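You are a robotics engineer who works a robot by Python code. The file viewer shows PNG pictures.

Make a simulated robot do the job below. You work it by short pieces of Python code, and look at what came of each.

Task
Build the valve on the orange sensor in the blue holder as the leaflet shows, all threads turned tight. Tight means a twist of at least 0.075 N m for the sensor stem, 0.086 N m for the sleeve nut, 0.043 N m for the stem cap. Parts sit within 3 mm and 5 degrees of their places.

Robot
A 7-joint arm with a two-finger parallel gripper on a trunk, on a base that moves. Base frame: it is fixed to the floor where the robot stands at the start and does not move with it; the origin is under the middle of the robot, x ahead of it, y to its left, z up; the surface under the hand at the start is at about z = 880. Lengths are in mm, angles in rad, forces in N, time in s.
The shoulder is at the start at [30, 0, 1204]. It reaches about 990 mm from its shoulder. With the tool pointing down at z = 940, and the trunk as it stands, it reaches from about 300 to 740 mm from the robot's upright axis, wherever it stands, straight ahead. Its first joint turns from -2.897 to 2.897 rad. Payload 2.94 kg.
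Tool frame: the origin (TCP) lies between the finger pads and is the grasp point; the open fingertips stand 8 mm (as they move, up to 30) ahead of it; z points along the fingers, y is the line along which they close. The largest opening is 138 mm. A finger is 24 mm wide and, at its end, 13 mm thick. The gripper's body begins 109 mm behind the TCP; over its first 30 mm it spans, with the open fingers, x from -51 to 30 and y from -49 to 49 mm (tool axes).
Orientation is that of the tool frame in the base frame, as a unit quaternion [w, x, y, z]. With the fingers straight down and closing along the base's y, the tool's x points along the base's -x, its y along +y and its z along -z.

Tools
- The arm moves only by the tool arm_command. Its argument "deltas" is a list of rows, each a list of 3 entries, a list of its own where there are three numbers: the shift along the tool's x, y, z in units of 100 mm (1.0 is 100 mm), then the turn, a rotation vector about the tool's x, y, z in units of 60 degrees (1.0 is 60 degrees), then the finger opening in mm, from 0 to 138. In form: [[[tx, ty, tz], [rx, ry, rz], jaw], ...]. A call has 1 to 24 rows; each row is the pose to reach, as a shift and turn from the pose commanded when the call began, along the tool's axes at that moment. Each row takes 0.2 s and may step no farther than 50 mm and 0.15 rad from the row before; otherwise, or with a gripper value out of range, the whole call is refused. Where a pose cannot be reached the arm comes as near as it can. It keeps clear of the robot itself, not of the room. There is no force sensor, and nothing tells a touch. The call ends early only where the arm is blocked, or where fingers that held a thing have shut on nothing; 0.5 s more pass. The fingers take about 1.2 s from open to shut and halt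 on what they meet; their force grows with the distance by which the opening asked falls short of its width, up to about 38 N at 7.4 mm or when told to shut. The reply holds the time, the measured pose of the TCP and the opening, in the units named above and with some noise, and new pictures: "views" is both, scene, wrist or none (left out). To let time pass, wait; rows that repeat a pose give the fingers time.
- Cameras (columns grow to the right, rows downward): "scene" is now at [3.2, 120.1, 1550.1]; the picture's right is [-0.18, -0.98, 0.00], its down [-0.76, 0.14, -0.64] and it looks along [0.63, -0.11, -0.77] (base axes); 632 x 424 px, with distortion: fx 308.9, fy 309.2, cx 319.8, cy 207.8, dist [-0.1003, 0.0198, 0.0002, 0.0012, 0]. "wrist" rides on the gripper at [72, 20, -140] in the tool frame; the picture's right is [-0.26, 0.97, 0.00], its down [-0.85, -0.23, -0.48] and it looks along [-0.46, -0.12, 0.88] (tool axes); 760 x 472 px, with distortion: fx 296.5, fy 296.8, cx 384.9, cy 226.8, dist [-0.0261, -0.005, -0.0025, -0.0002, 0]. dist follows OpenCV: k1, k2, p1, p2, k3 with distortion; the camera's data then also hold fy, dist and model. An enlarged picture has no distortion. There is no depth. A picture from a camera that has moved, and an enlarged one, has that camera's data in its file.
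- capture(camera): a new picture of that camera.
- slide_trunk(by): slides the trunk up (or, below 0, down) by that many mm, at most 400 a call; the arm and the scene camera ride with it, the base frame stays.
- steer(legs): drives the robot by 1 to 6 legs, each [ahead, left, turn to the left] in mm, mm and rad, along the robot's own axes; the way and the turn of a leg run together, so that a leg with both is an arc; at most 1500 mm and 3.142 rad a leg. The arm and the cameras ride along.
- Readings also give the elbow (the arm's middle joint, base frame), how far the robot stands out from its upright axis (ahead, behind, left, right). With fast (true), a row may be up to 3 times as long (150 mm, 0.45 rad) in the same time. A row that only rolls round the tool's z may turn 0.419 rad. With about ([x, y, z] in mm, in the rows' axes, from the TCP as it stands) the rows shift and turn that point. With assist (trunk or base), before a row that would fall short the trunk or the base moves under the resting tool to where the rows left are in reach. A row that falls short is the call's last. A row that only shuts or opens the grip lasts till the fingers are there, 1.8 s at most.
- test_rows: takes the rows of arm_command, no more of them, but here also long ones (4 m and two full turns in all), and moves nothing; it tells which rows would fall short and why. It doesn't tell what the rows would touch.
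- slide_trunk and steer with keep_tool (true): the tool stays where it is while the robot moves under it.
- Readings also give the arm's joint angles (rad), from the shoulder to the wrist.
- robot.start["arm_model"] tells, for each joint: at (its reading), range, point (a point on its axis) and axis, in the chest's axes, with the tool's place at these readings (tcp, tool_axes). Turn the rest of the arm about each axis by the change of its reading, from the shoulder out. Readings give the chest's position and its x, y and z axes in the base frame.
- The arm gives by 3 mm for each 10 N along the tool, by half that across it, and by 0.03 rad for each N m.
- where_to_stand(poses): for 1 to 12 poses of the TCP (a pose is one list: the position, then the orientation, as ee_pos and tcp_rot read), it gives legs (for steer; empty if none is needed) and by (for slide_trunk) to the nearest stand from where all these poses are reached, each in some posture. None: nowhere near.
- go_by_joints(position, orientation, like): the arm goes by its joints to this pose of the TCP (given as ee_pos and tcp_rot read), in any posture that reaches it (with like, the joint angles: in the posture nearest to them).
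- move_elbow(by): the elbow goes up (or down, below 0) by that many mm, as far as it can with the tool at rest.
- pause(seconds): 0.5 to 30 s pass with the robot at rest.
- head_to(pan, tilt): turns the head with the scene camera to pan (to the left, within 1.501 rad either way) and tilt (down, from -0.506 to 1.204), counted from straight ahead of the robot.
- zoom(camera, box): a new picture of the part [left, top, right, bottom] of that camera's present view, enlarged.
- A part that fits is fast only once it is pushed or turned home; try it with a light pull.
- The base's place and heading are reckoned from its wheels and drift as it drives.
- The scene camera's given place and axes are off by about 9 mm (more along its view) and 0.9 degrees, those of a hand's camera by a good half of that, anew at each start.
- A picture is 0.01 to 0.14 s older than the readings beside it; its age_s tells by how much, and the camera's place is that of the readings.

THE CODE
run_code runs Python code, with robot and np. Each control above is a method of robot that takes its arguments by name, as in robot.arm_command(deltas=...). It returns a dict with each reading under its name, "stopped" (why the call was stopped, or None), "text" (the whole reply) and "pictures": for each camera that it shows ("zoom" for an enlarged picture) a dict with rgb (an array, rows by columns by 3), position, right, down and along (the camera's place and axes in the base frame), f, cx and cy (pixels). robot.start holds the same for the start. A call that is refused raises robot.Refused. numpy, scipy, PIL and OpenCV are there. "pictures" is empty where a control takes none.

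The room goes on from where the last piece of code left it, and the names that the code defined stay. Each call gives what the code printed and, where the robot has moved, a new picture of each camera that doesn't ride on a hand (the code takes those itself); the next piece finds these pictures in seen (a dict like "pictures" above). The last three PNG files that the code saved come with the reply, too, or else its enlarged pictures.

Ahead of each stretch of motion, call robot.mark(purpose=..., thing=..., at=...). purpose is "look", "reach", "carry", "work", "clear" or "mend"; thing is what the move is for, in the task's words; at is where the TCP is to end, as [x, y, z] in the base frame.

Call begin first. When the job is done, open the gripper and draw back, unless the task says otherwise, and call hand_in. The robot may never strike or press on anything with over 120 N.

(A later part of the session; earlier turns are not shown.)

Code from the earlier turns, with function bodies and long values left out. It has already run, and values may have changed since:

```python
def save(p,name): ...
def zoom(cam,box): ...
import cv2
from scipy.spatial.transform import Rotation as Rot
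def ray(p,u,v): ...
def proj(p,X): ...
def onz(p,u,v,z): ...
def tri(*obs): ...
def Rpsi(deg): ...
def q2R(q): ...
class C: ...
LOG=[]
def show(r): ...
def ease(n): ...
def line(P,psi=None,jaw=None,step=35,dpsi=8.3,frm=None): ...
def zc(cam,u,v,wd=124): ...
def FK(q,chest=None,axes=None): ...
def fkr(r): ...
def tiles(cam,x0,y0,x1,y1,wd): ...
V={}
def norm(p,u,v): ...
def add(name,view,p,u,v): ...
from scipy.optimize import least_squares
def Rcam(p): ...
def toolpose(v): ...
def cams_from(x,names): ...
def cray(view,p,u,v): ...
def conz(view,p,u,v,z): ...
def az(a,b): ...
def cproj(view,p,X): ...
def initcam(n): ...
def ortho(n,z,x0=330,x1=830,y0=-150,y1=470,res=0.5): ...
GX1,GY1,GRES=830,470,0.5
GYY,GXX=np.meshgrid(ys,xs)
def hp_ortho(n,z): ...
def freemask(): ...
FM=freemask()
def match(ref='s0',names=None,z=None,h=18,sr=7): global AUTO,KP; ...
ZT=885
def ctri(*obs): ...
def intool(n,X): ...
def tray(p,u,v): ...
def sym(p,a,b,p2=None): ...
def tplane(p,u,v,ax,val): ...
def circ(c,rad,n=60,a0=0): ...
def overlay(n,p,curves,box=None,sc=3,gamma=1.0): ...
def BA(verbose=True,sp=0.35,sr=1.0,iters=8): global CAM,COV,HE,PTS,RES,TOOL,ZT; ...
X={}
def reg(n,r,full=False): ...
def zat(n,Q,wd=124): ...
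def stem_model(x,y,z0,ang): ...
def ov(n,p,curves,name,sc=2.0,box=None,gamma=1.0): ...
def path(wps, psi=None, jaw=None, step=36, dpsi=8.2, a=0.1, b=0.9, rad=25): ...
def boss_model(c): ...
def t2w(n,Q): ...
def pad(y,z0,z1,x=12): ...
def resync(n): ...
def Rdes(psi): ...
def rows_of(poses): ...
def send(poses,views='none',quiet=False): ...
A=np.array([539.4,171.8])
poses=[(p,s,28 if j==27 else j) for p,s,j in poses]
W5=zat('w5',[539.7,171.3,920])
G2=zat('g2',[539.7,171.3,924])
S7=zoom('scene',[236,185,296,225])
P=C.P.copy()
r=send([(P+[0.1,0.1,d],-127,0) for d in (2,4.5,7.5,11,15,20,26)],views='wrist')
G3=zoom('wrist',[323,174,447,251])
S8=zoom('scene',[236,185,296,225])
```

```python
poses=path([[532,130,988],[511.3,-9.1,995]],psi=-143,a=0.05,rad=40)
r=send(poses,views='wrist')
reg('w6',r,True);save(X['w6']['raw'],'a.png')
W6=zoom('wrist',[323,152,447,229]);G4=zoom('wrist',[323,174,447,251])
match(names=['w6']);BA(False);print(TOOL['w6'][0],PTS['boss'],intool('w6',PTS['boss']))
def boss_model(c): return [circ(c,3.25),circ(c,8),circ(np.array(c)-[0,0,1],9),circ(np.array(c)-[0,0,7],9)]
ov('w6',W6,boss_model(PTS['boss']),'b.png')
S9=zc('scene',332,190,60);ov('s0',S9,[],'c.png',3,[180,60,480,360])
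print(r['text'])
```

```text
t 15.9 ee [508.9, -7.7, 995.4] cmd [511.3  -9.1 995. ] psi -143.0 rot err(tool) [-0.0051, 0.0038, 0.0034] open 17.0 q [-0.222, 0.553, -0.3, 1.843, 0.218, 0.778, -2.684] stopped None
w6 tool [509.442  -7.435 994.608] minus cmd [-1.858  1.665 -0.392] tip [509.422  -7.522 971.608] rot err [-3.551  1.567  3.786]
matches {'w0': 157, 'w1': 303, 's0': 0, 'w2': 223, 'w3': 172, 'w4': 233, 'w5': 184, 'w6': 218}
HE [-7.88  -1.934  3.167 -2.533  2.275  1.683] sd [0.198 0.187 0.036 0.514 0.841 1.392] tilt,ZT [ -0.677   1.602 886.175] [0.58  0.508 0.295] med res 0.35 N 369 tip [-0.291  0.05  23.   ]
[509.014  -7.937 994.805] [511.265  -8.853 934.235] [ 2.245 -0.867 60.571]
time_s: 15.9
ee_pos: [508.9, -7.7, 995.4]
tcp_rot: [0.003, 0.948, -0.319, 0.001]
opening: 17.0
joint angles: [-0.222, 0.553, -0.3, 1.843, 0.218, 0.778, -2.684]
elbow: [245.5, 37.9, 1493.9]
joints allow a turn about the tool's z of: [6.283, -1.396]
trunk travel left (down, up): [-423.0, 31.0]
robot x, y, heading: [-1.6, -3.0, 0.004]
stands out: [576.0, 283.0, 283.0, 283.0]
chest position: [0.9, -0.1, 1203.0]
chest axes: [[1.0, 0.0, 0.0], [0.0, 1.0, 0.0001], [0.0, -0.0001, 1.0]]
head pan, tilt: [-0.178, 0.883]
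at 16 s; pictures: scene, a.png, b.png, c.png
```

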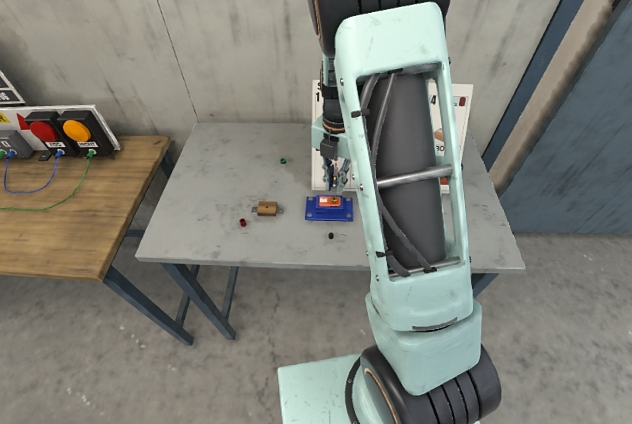

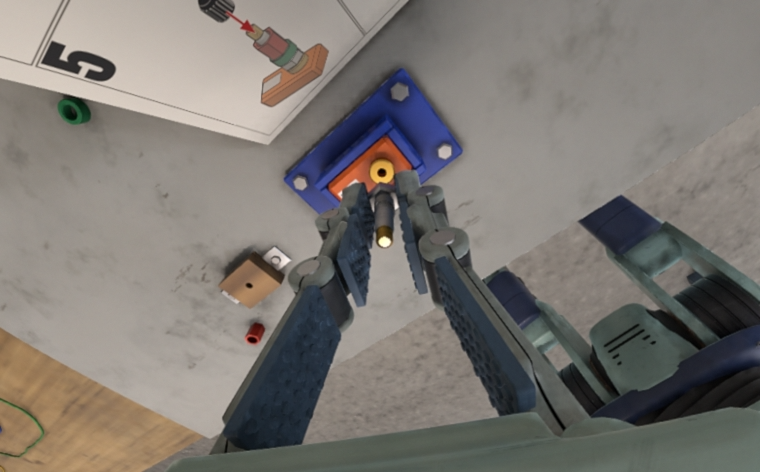

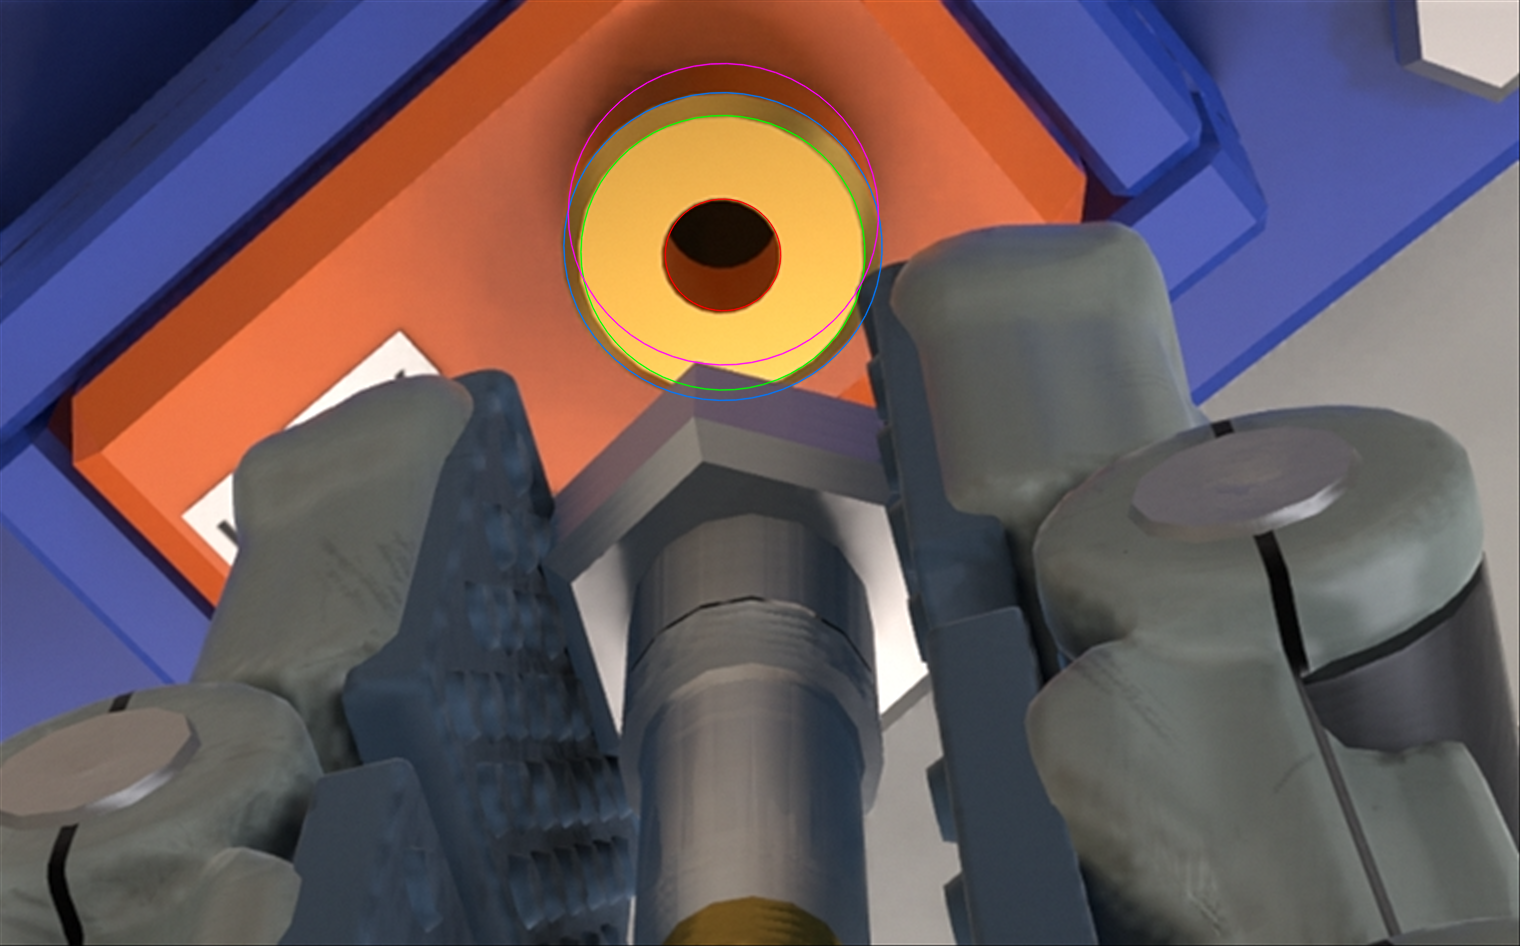

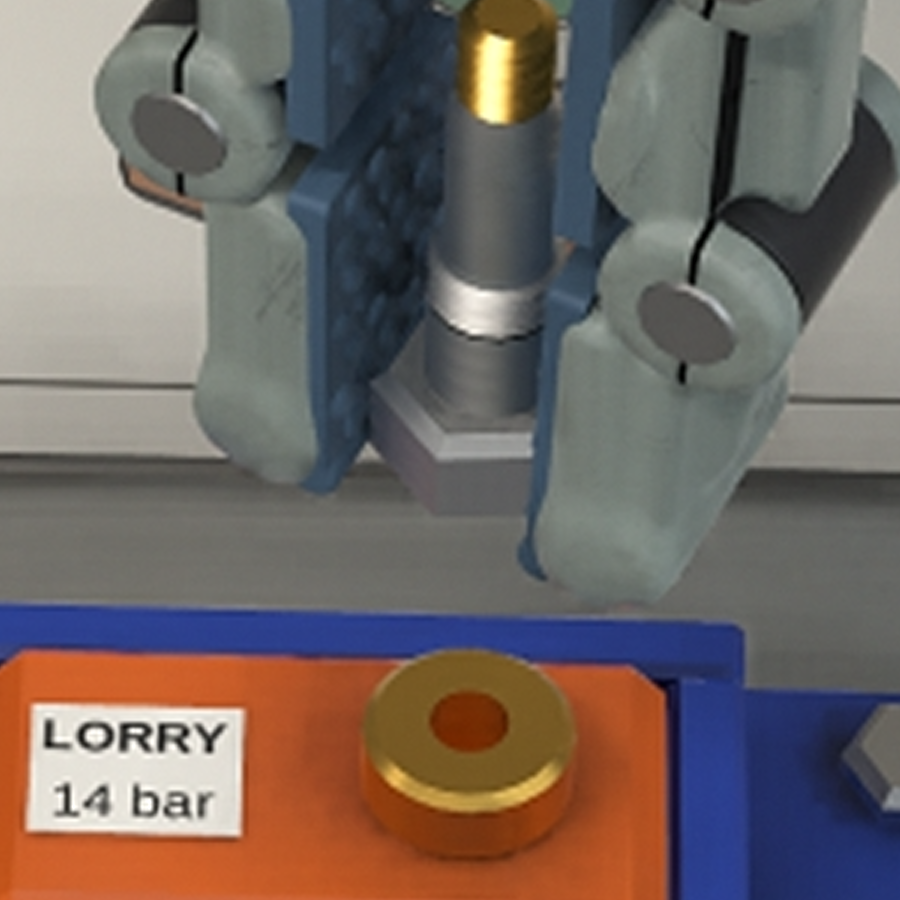

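```python
add('boss','w6',W6,721.5/2,256/2)
W6b=zat('w6',PTS['ring']);save(W6b,'c.png')
BA()
print('top',tplane(G3,376,416,2,-26.8),'before grip',tplane(W5,779.5/2,867/2,2,-26.8))
print('corner',tplane(G3,695/2,148/2,2,14.46),'before grip',tplane(W5,723/2,182/2,2,14.46))
print('inner corners',[tplane(G3,u/2,v/2,2,12.96) for u,v in [(703,192),(571,313),(886,237),(928,404)]])
print('inner corners before',[tplane(W5,u/2,v/2,2,12.96) for u,v in [(731,226),(600,347),(913,271),(956,437)]])
def tstem(x,y,zb,ang=0):
    return [circ([x,y,zb-1.5],9.81,6,ang),circ([x,y,zb-8.5],9.81,6,ang),circ([x,y,zb-10],5.5),circ([x,y,zb-19.5],5.65),circ([x,y,zb-40],4.5),circ([x,y,zb-49.8],2.6)]
ov('w6',G4,[t2w('w6',c) for c in tstem(0,0,23)],'a.png')
ov('s0',S9,[t2w('w6',c) for c in tstem(0,0,23)]+boss_model(PTS['boss'])+[t2w('w6',circ([0,0,28],3))],'b.png',3,[180,60,480,360])
```

```text
HE [-7.88  -1.929  3.167 -2.536  2.262  1.675] sd [0.198 0.187 0.036 0.514 0.841 1.392] tilt,ZT [ -0.674   1.585 886.173] [0.579 0.508 0.295] med res 0.35 N 369 tip [-0.291  0.052 23.   ]
w0 [ 0.17   0.055 -0.121  0.943  0.132 -1.019]
w1 [ 0.157  0.071 -0.241 -0.807 -0.542  0.462]
s0 [-4.938 -0.834 13.557  3.782 20.261  4.156]
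w2 [-0.005  0.459  0.165  0.218  1.134  0.689]
w3 [-0.245 -0.229  0.274  0.134  0.22   0.045]
w4 [ 0.064 -0.312  0.368 -0.361 -0.738 -0.191]
w5 [ 0.29   0.464 -0.654  0.875 -0.381  0.2  ]
w6 [-0.429 -0.508  0.197 -0.315  0.125 -0.202]
boss [511.272  -8.82  934.293] 1.4
bfl [552.699  49.38  897.695] 1.2
bfr [530.813 -55.107 897.439] 0.9
bnl [497.332  60.796 898.834] 1.4
bnr [475.219 -43.268 898.285] 0.9
nut [503.636 239.678 904.396] 1.0
cap [423.749  15.297 901.116] 2.4
ring [725.946 109.211 894.894] 0.3
knl [525.132 200.004 902.395] 1.5
knr [514.842 151.176 902.136] 1.8
kfl [564.132 191.7   902.373] 0.8
kfr [553.705 143.045 902.302] 0.5
stemtop [539.385 171.799 951.998] 0.8
kb1 [546.954 206.83  892.027] 1.8
top [ -0.463   0.103 -26.8  ] before grip [ -0.428   0.197 -26.8  ]
corner [ 9.953  0.338 14.46 ] before grip [10.028  0.487 14.46 ]
inner corners [array([ 8.427,  0.297, 12.96 ]), array([ 4.42 , -6.953, 12.96 ]), array([ 4.256,  7.543, 12.96 ]), array([-4.118,  7.386, 12.96 ])]
inner corners before [array([ 8.503,  0.446, 12.96 ]), array([ 4.487, -6.756, 12.96 ]), array([ 4.345,  7.648, 12.96 ]), array([-3.987,  7.549, 12.96 ])]
at 16 s; pictures: c.png, a.png, b.png
```

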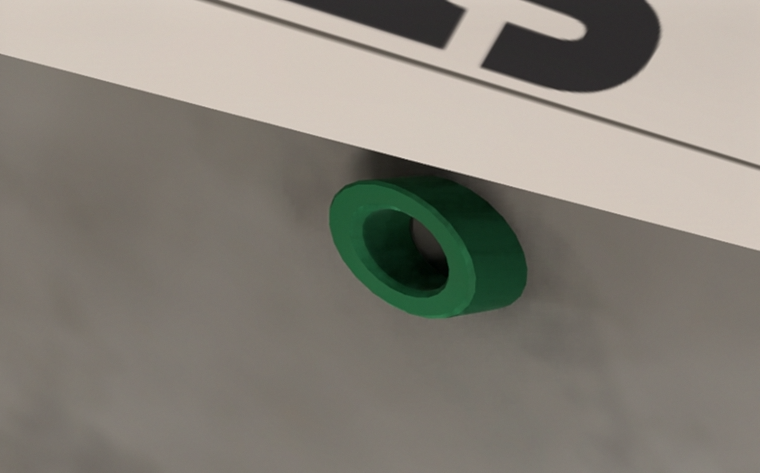

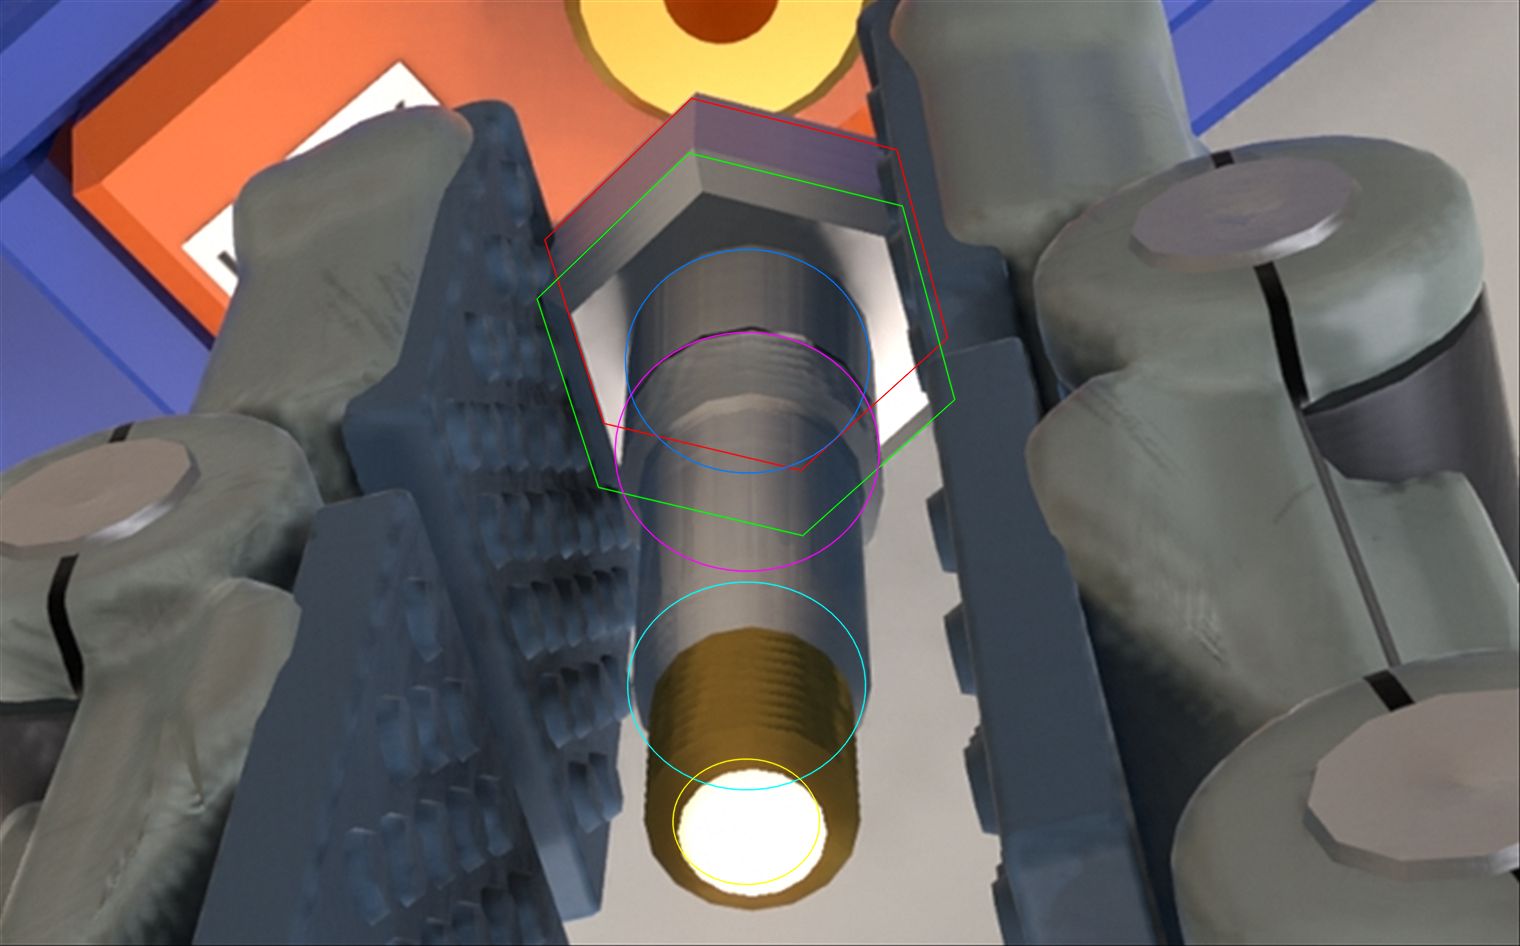

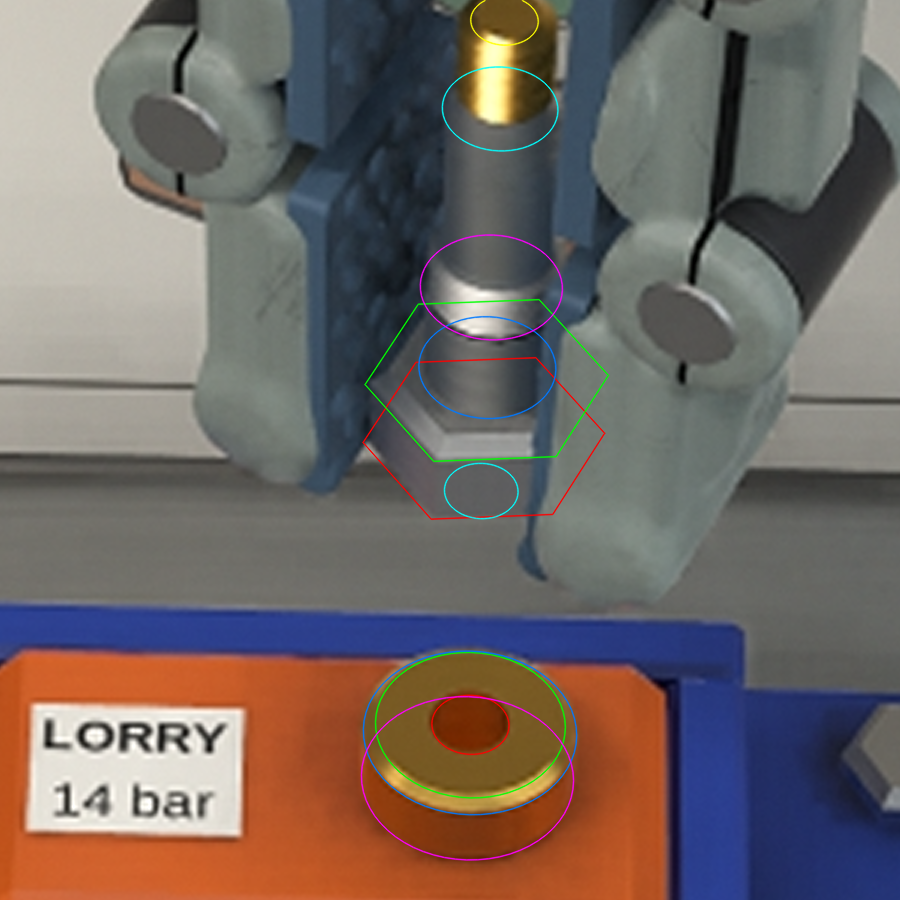

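```python
add('ring','w6',W6b,402,249)
BA(False)
def build_ref():
    global REF
    A,mA,camA=V['s0']['hp']
    kp=cv2.goodFeaturesToTrack(np.clip(A,-.15,.15),500,0.002,20,mask=(FM&mA&(cv2.dilate((np.abs(A)>0.3).astype(np.uint8),np.ones((35,35)))==0)).astype(np.uint8),blockSize=15)[:,0].astype(int)
    REF=[('s0',kp)]
    A,mA,camA=V['w6']['hp']
    m=FM&mA&(GYY<-45)&(GYY>-290)&(cv2.dilate((np.abs(A)>0.25).astype(np.uint8),np.ones((45,45)))==0)
    REF.append(('w6',cv2.goodFeaturesToTrack(np.clip(A,-.15,.15),120,0.002,20,mask=m.astype(np.uint8),blockSize=15)[:,0].astype(int)))
build_ref()
def table_pt(ref,j,i):
    c,R,z=V[ref]['hp'][2];L=(np.array([GX1-i*GRES,GY1-j*GRES,z])-c)@R
    c,R=CAM[ref];d=R@L;nn=np.array([C.tilt[0]/1000,C.tilt[1]/1000,1]);return c+d*(nn@(np.array([510,100,ZT])-c))/(nn@d)
def locate(n,h=18,sr=7,wd=300):
    X[n]['tiles']+=tiles('wrist',0,0,760,420,wd)
    had=n in V;V[n]=X[n];B,mB,(c,R,z)=hp_ortho(n,ZT)
    if not had: del V[n]
    Xs=[];Os=[]
    for ref,kp in REF:
        A=V[ref]['hp'][0]
        for j,i in kp:
            if min(i,j)<h+sr or i>=A.shape[0]-h-sr or j>=A.shape[1]-h-sr: continue
            sl=np.s_[i-h-sr:i+h+sr+1,j-h-sr:j+h+sr+1]
            if not mB[sl].all(): continue
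            cc=cv2.matchTemplate(B[sl],A[i-h:i+h+1,j-h:j+h+1],cv2.TM_CCOEFF_NORMED);a,b=np.unravel_index(cc.argmax(),cc.shape)
            if cc[a,b]<0.8 or a in(0,2*sr) or b in (0,2*sr): continue
            yy,xx=np.mgrid[-1:2,-1:2];Dm=np.stack([np.ones(9),xx.ravel(),yy.ravel(),xx.ravel()**2,xx.ravel()*yy.ravel(),yy.ravel()**2],1)
            k=np.linalg.lstsq(Dm,cc[a-1:a+2,b-1:b+2].ravel(),rcond=None)[0];dd=-np.linalg.solve([[2*k[3],k[4]],[k[4],2*k[5]]],k[1:3])
            if np.abs(dd).max()>1: continue
            L=(np.array([GX1-(i+a-sr+dd[1])*GRES,GY1-(j+b-sr+dd[0])*GRES,z])-c)@R;Os.append(L[:2]/L[2]);Xs.append(table_pt(ref,j,i))
    Xs=np.array(Xs);Os=np.array(Os);P0,R0_=toolpose(X[n])
    def pose(x): return P0+x[:3],Rot.from_rotvec(x[3:]/1000).as_matrix()@R0_
    def f(x):
        P,R=pose(x);L=(Xs-(P+R@HE[0]))@(R@HE[1]);return np.r_[((L[:,:2]/L[:,2:]-Os)/0.0008).ravel(),x/[1,1,1,2,2,2]]
    s=least_squares(f,np.zeros(6),loss='soft_l1');s=least_squares(f,s.x,loss='cauchy');P,R=pose(s.x)
    TOOL[n]=(P,R);CAM[n]=(P+R@HE[0],R@HE[1])
    print(n,'located by',len(Xs),'pts, res',np.median(np.abs(s.fun)).round(2),'corr',s.x,'\n  tool',P,'minus cmd',P-C.P,'tip',P+R@[0,0,23],'lean(mrad)',-R[:2,2]*1000,'dpsi(mrad)',round(Rot.from_matrix(Rpsi(C.psi).T@R).as_rotvec()[2]*1000,2))
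    return P,R
BOSS=PTS['boss'].copy();print(BOSS,PTS['ring'])
r=send([([511.7,-9.6,985],-143,0),([511.8,-9.7,971],-143,0),([511.8,-9.7,964.5],-143,0)],views='wrist')
reg('p1',r);P,R=locate('p1');print('stud - boss',P+R@[0.15,0.25,28]-BOSS)
W7=zoom('wrist',[323,152,447,229]);ov('p1',W7,boss_model(BOSS),'a.png',gamma=0.7)
S10=zc('scene',332,190,60);ov('s0',S10,[t2w('p1',c) for c in tstem(0.15,0.25,23)[:2]]+boss_model(BOSS),'b.png',3,[180,100,480,400])
```

```text
HE [-7.879 -1.927  3.168 -2.549  2.257  1.662] sd [0.198 0.187 0.036 0.514 0.841 1.392] tilt,ZT [ -0.676   1.572 886.177] [0.579 0.508 0.295] med res 0.35 N 369 tip [-0.291  0.053 23.   ]
[511.274  -8.819 934.296] [726.122 109.279 895.042]
t 17.0 ee [510.4, -9.1, 963.3] cmd [511.8  -9.7 964.5] psi -143.0 rot err(tool) [-0.0051, 0.0038, 0.0034] open 17.0 q [-0.216, 0.616, -0.297, 1.848, 0.253, 0.716, -2.714] stopped None
p1 tool [510.252  -9.214 963.293] minus cmd [-1.548  0.486 -1.207] tip [510.228  -9.352 940.293] rot err [-5.423  2.787  3.814]
p1 located by 181 pts, res 0.36 corr [ 0.428  0.203  0.862  2.096 -0.621 -0.727] 
  tool [510.681  -9.011 964.154] minus cmd [-1.119  0.689 -0.346] tip [510.671  -9.101 941.155] lean(mrad) [0.432 3.91 ] dpsi(mrad) 4.54
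stud - boss [-0.637 -0.591  1.86 ]
at 17 s; pictures: scene, a.png, b.png
```

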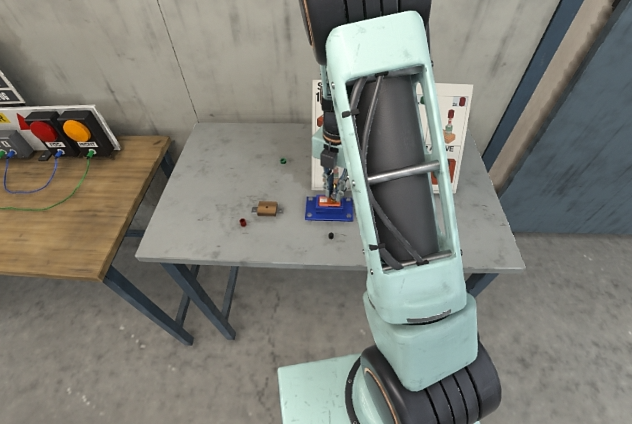

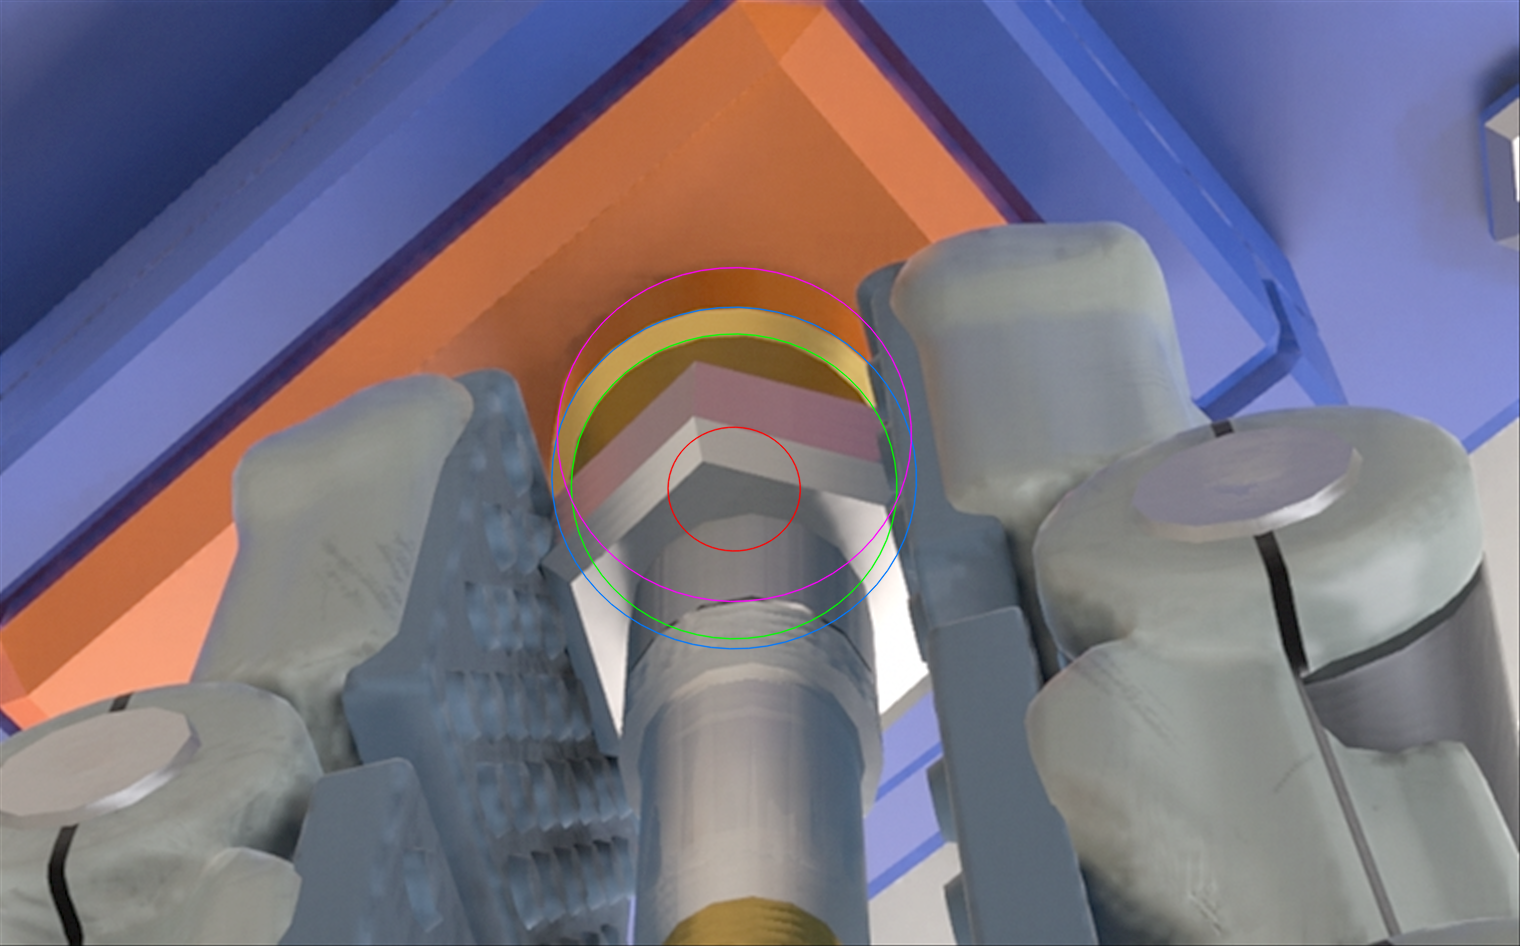

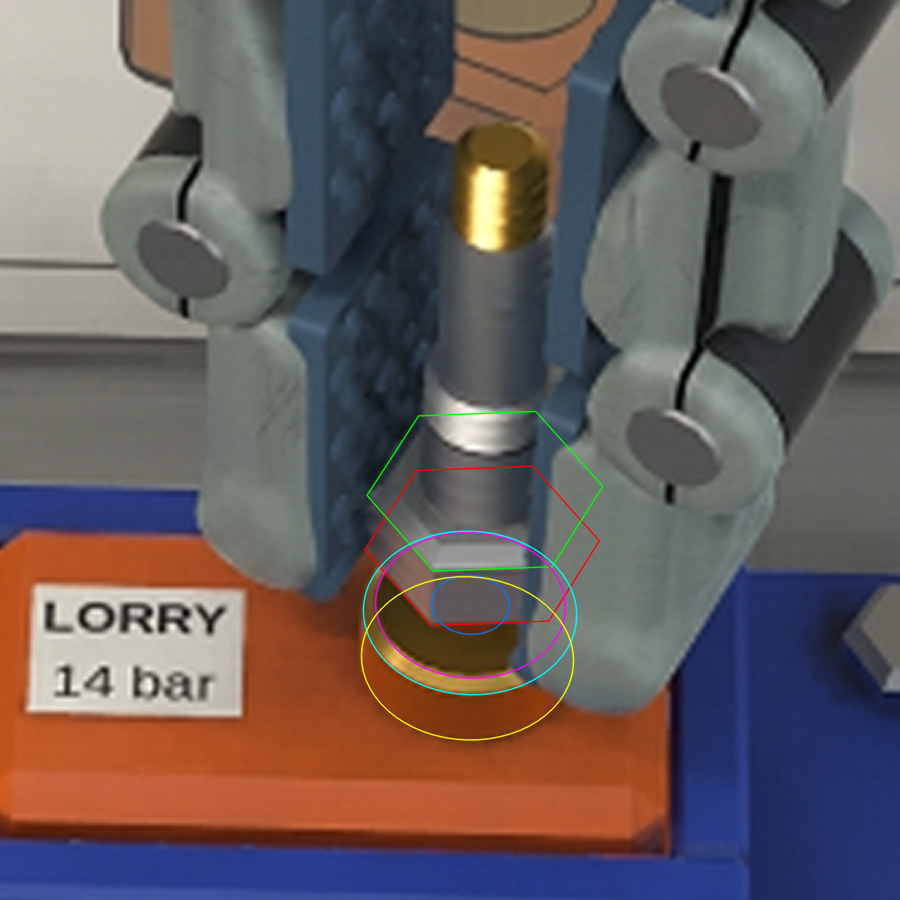

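```python
r=send([([512.4,-8.95,963.3],-143,0),([512.4,-8.95,961.3],-143,0),([512.4,-8.95,959.5],-143,0)],views='wrist')
BOX=[323,164,447,241]
def check(n,r,off=(0.15,0.25,23),extra=None,gamma=0.7,name='a.png'):
    reg(n,r);P,R=locate(n);print('  part - boss',P+R@np.array(off)-BOSS)
    p=zoom('wrist',BOX);X[n]['z']=p
    ov(n,p,boss_model(BOSS)[1:]+(extra(n) if extra else []),name,1.5,gamma=gamma);return P,R
check('p2',r,extra=lambda n:[t2w(n,c) for c in tstem(0.15,0.25,23)[1::4]])
```

```text
t 17.8 ee [512.1, -8.3, 962.0] cmd [512.4   -8.95 959.5 ] psi -143.0 rot err(tool) [-0.0057, 0.0019, 0.0034] open 17.0 q [-0.213, 0.625, -0.291, 1.843, 0.255, 0.714, -2.714] stopped None
p2 tool [511.518  -7.875 961.114] minus cmd [-0.882  1.075  1.614] tip [511.454  -7.957 938.115] rot err [-4.527 -0.06   3.073]
p2 located by 246 pts, res 0.34 corr [-0.254 -0.377  0.36   1.357 -0.692 -1.059] 
  tool [511.264  -8.252 961.475] minus cmd [-1.136  0.698  1.975] tip [511.215  -8.303 938.475] lean(mrad) [2.089 2.216] dpsi(mrad) 4.13
  part - boss [-0.09   0.226  4.18 ]
at 18 s; pictures: scene, a.png
```

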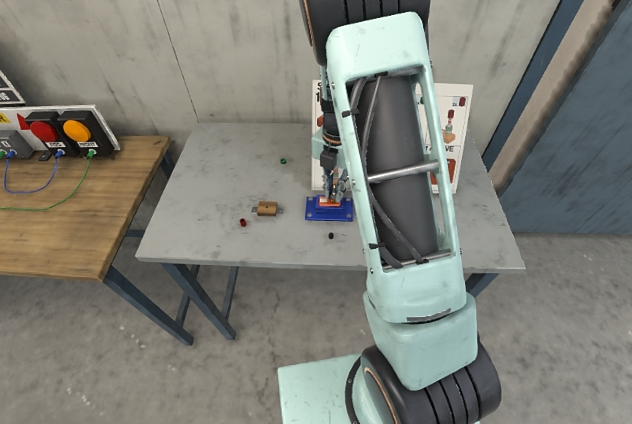

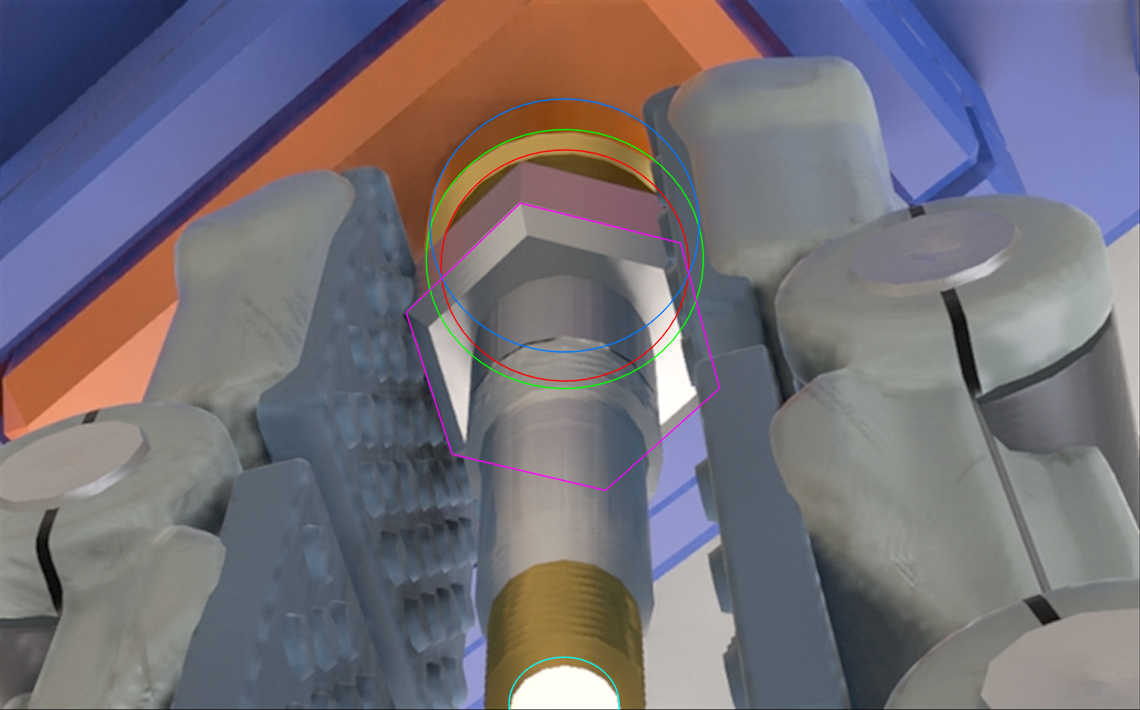

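```python
robot.mark(purpose='work',thing='sensor stem',at=[511.3,-8.6,957.5])
def roll(psi,P=None,jaw=None,dpsi=22):
    return line(C.P if P is None else P,psi,jaw,dpsi=dpsi)
try:
    r=send(roll(57,C.P+[0,-0.3,-0.3]),views='wrist')
except robot.Refused as e:
    print('refused',e); r=send(roll(57),views='wrist')
check('p3',r,extra=lambda n:[t2w(n,c) for c in tstem(0.15,0.25,23)[1::4]]);print(r['text'])
```

```text
t 20.4 ee [512.1, -8.6, 961.5] cmd [512.4   -9.25 959.2 ] psi 57.0 rot err(tool) [0.0, 0.0, 0.0013] open 17.0 q [-0.731, 0.915, -1.04, 1.847, 0.958, 0.984, 0.253] stopped None
p3 tool [511.779  -8.695 960.607] minus cmd [-0.621  0.555  1.407] tip [511.806  -8.743 937.607] rot err [ 0.159 -2.388 -0.915]
p3 located by 79 pts, res 0.45 corr [-0.178 -0.624  0.34   1.452  0.713 16.123] 
  tool [511.601  -9.319 960.947] minus cmd [-0.799 -0.069  1.747] tip [511.612  -9.333 937.947] lean(mrad) [-0.476  0.624] dpsi(mrad) -17.04
  part - boss [ 0.461 -0.25   3.651]
time_s: 20.4
ee_pos: [512.1, -8.6, 961.5]
tcp_rot: [0.0, 0.478, 0.879, 0.0]
opening: 17.0
joint angles: [-0.731, 0.915, -1.04, 1.847, 0.958, 0.984, 0.253]
elbow: [269.2, 174.3, 1409.5]
joints allow a turn about the tool's z of: [2.967, -4.887]
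trunk travel left (down, up): [-423.0, 31.0]
robot x, y, heading: [-1.6, -3.0, 0.004]
stands out: [568.0, 283.0, 283.0, 283.0]
chest position: [-0.4, 0.3, 1202.7]
chest axes: [[1.0, 0.0, 0.0004], [0.0, 1.0, 0.0], [-0.0004, 0.0, 1.0]]
head pan, tilt: [-0.178, 0.883]
at 20 s; pictures: scene, a.png
```

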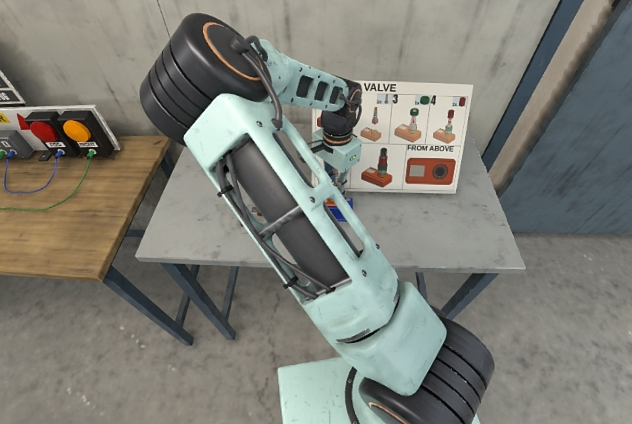

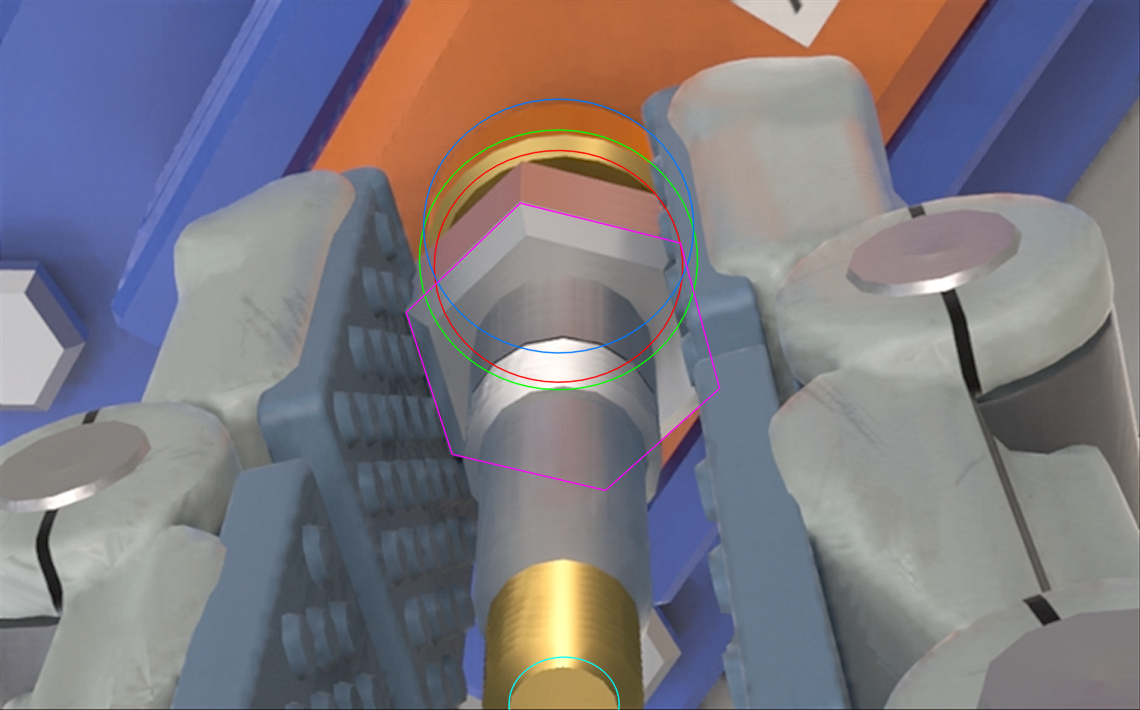

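```python
_loc=locate
def locate(n,wd=300):
    X[n]['tiles']+=tiles('wrist',0,0,760,420,wd)
    P0,R0_=toolpose(X[n])
    def pose(x): return P0+x[:3],Rot.from_rotvec(x[3:]/1000).as_matrix()@R0_
    h=18
    for sr in (16,5):
        had=n in V;V[n]=X[n];B,mB,(c,R,z)=hp_ortho(n,ZT)
        if not had: del V[n]
        Xs=[];Os=[]
        for ref,kp in REF:
            A=V[ref]['hp'][0]
            for j,i in kp:
                if min(i,j)<h+sr or i>=A.shape[0]-h-sr or j>=A.shape[1]-h-sr: continue
                sl=np.s_[i-h-sr:i+h+sr+1,j-h-sr:j+h+sr+1]
                if not mB[sl].all(): continue
                cc=cv2.matchTemplate(B[sl],A[i-h:i+h+1,j-h:j+h+1],cv2.TM_CCOEFF_NORMED);a,b=np.unravel_index(cc.argmax(),cc.shape)
                if cc[a,b]<0.8 or a in(0,2*sr) or b in (0,2*sr): continue
                yy,xx=np.mgrid[-1:2,-1:2];Dm=np.stack([np.ones(9),xx.ravel(),yy.ravel(),xx.ravel()**2,xx.ravel()*yy.ravel(),yy.ravel()**2],1)
                k=np.linalg.lstsq(Dm,cc[a-1:a+2,b-1:b+2].ravel(),rcond=None)[0];dd=-np.linalg.solve([[2*k[3],k[4]],[k[4],2*k[5]]],k[1:3])
                if np.abs(dd).max()>1: continue
                L=(np.array([GX1-(i+a-sr+dd[1])*GRES,GY1-(j+b-sr+dd[0])*GRES,z])-c)@R;Os.append(L[:2]/L[2]);Xs.append(table_pt(ref,j,i))
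        Xs=np.array(Xs);Os=np.array(Os)
        def f(x):
            P,R=pose(x);L=(Xs-(P+R@HE[0]))@(R@HE[1]);return np.r_[((L[:,:2]/L[:,2:]-Os)/0.0008).ravel(),x/[1.5,1.5,1.5,4,4,15]]
        s=least_squares(f,np.zeros(6),loss='soft_l1');s=least_squares(f,s.x,loss='cauchy');P,R=pose(s.x)
        TOOL[n]=(P,R);CAM[n]=(P+R@HE[0],R@HE[1])
    print(n,'located by',len(Xs),'pts, res',np.median(np.abs(s.fun)).round(2),'corr',s.x,'\n  tool',P,'minus cmd',P-C.P,'tip',P+R@[0,0,23],'lean(mrad)',-R[:2,2]*1000,'dpsi(mrad)',round(Rot.from_matrix(Rpsi(C.psi).T@R).as_rotvec()[2]*1000,2))
    return P,R
r=send(roll(207,C.P+[-0.2,0,-0.2]),views='wrist')
stemx=lambda n:[t2w(n,c) for c in tstem(0.15,0.25,23)[1::4]]
check('p4',r,extra=stemx);print(r['text'])
```

```text
t 22.3 ee [511.7, -9.6, 961.4] cmd [512.2   -9.25 959.  ] psi 207.0 rot err(tool) [0.0024, 0.0015, -0.0031] open 17.0 q [-0.862, 1.208, -1.356, 1.848, 1.269, 1.278, 2.707] stopped None
p4 tool [511.676  -8.409 960.759] minus cmd [-0.524  0.841  1.759] tip [511.712  -8.378 937.759] rot err [ 1.912  0.807 -3.408]
p4 located by 237 pts, res 0.34 corr [-0.265 -0.417 -0.218 -0.125 -0.991 10.015] 
  tool [511.411  -8.826 960.541] minus cmd [-0.789  0.424  1.541] tip [511.469  -8.797 937.541] lean(mrad) [-2.563 -1.236] dpsi(mrad) -13.42
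  part - boss [ 0.22  -0.269  3.245]
time_s: 22.3
ee_pos: [511.7, -9.6, 961.4]
tcp_rot: [-0.001, 0.973, -0.232, 0.001]
opening: 17.0
joint angles: [-0.862, 1.208, -1.356, 1.848, 1.269, 1.278, 2.707]
elbow: [275.1, 238.1, 1324.9]
joints allow a turn about the tool's z of: [0.349, -6.283]
trunk travel left (down, up): [-423.0, 31.0]
robot x, y, heading: [-1.6, -3.0, 0.004]
stands out: [590.0, 283.0, 311.0, 283.0]
chest position: [0.1, 0.8, 1202.6]
chest axes: [[1.0, 0.0001, 0.0004], [-0.0001, 1.0, -0.0002], [-0.0004, 0.0002, 1.0]]
head pan, tilt: [-0.178, 0.883]
at 22 s; pictures: scene, a.png
```

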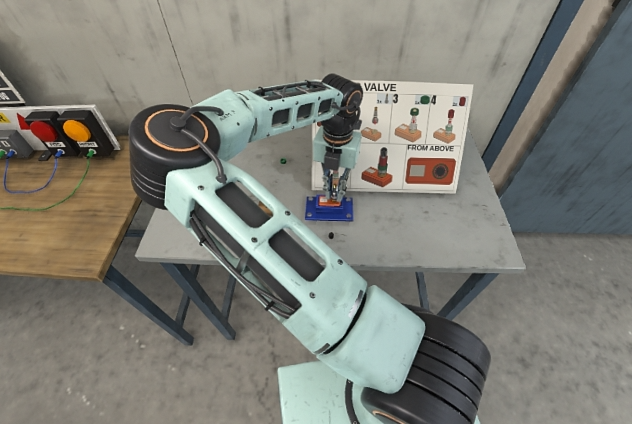

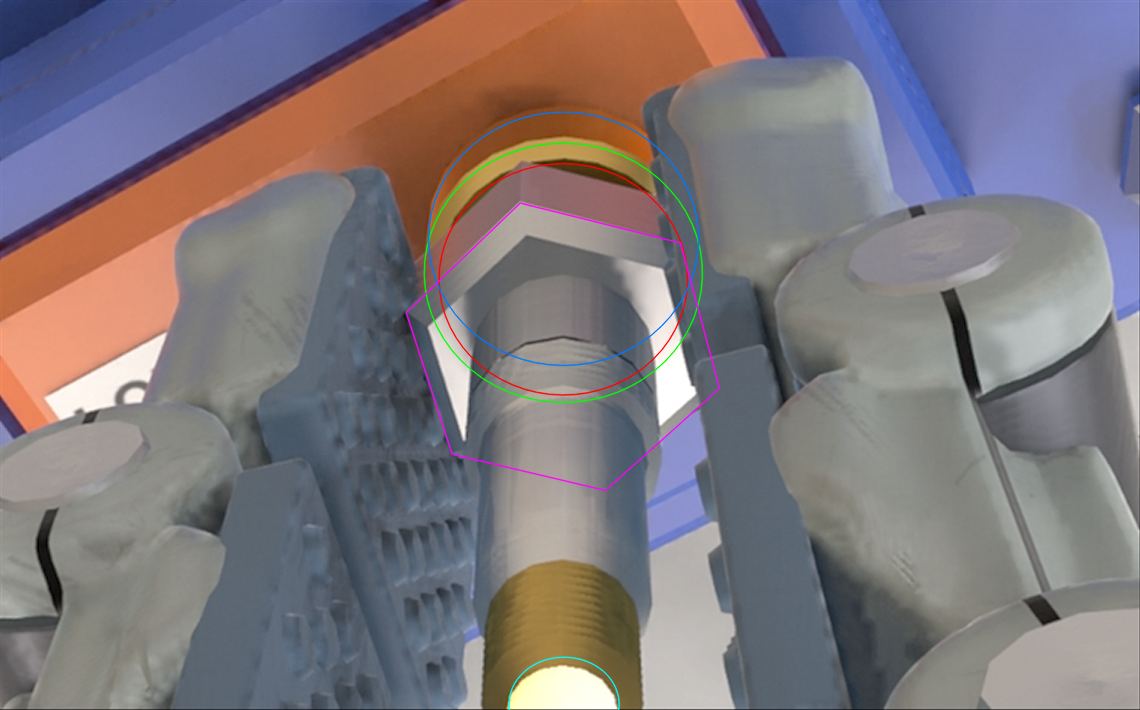

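```python
P=np.array([512.2,-9.25,960.6])
poses=[(C.P,C.psi,28)]+line(P,-153.7,28,dpsi=23,frm=(C.P,C.psi,28))
r=send(poses,views='wrist')
check('p5',r,extra=lambda n:stem_model(*BOSS[:2],BOSS[2]+3.25,-206.25)[1::4]);print(r['text'])
```

```text
t 26.8 ee [513.4, -10.3, 961.1] cmd [512.2   -9.25 960.6 ] psi -153.7 rot err(tool) [-0.0039, 0.0009, -0.005] open 28.1 q [-0.147, 0.613, -0.208, 1.843, 0.176, 0.703, -2.847] stopped None
p5 tool [512.769  -9.505 960.9  ] minus cmd [ 0.569 -0.255  0.3  ] tip [512.768  -9.626 937.901] rot err [-4.795  2.266 -5.732]
p5 located by 239 pts, res 0.33 corr [-0.406 -0.248  0.825 -0.224 -0.643 -5.126] 
  tool [512.363  -9.753 961.726] minus cmd [ 0.163 -0.503  1.126] tip [512.375  -9.88  938.726] lean(mrad) [-0.537  5.528] dpsi(mrad) -0.6
  part - boss [ 1.125 -1.351  4.432]
time_s: 26.8
ee_pos: [513.4, -10.3, 961.1]
tcp_rot: [0.002, 0.974, -0.225, 0.0]
opening: 28.1
joint angles: [-0.147, 0.613, -0.208, 1.843, 0.176, 0.703, -2.847]
elbow: [262.6, 26.7, 1478.6]
joints allow a turn about the tool's z of: [6.283, -1.222]
trunk travel left (down, up): [-423.0, 31.0]
robot x, y, heading: [-1.6, -3.0, 0.004]
stands out: [592.0, 283.0, 283.0, 283.0]
chest position: [0.4, 0.5, 1203.1]
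chest axes: [[1.0, 0.0, 0.0], [0.0, 1.0, 0.0001], [0.0, -0.0001, 1.0]]
head pan, tilt: [-0.178, 0.883]
at 27 s; pictures: scene, a.png
```

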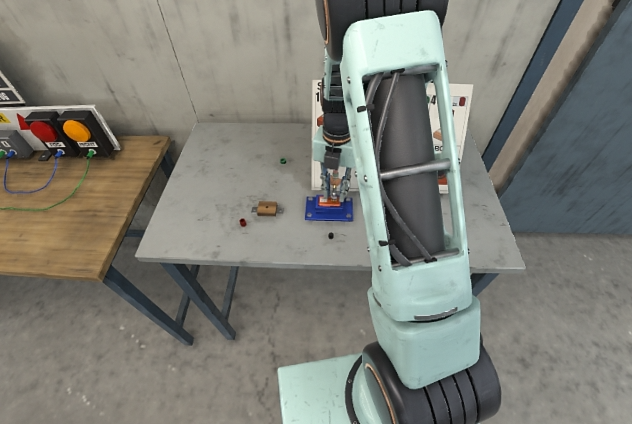

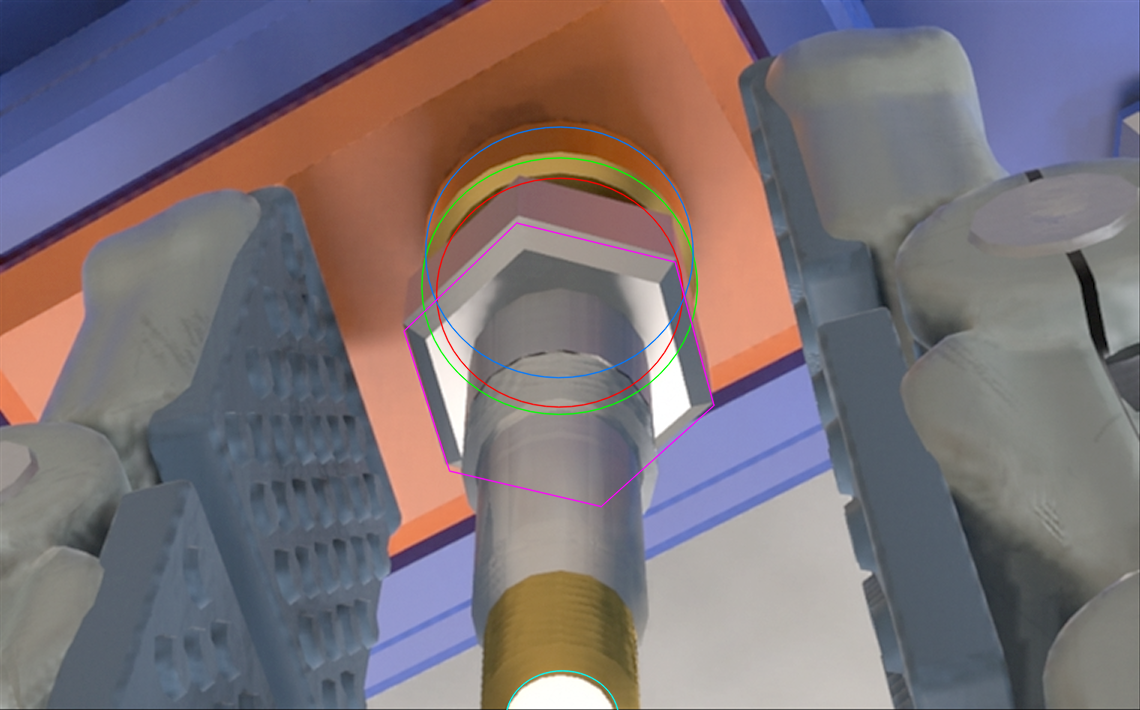

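```python
P=np.array([511.45,-8.45,959.5])
poses=[(P,-153.7,22),(P,-153.7,0)]+line([512.1,-9.2,958.7],207,0,dpsi=23,frm=([511.9,-8.9,959.6],-153.7,0))
r=send(poses,views='wrist')
def stem_in_hand(p):
    # centre of the brass top in a BOX-like picture is cut off; use a lower box
    return
check('p6',r,extra=stemx)
```

```text
t 31.4 ee [511.9, -8.5, 959.6] cmd [512.1  -9.2 958.7] psi 207.0 rot err(tool) [-0.0044, -0.001, 0.0032] open 17.2 q [-0.853, 1.183, -1.328, 1.843, 1.241, 1.25, 2.73] stopped None
p6 tool [512.09   -8.456 959.472] minus cmd [-0.01   0.744  0.772] tip [512.009  -8.503 936.472] rot err [-3.406 -2.229  4.153]
p6 located by 243 pts, res 0.36 corr [-0.684 -0.364 -0.052  1.64  -2.823  1.378] 
  tool [511.406  -8.821 959.42 ] minus cmd [-0.694  0.379  0.72 ] tip [511.39   -8.829 936.42 ] lean(mrad) [0.712 0.378] dpsi(mrad) 2.78
  part - boss [ 0.135 -0.301  2.124]
at 31 s; pictures: scene, a.png
```

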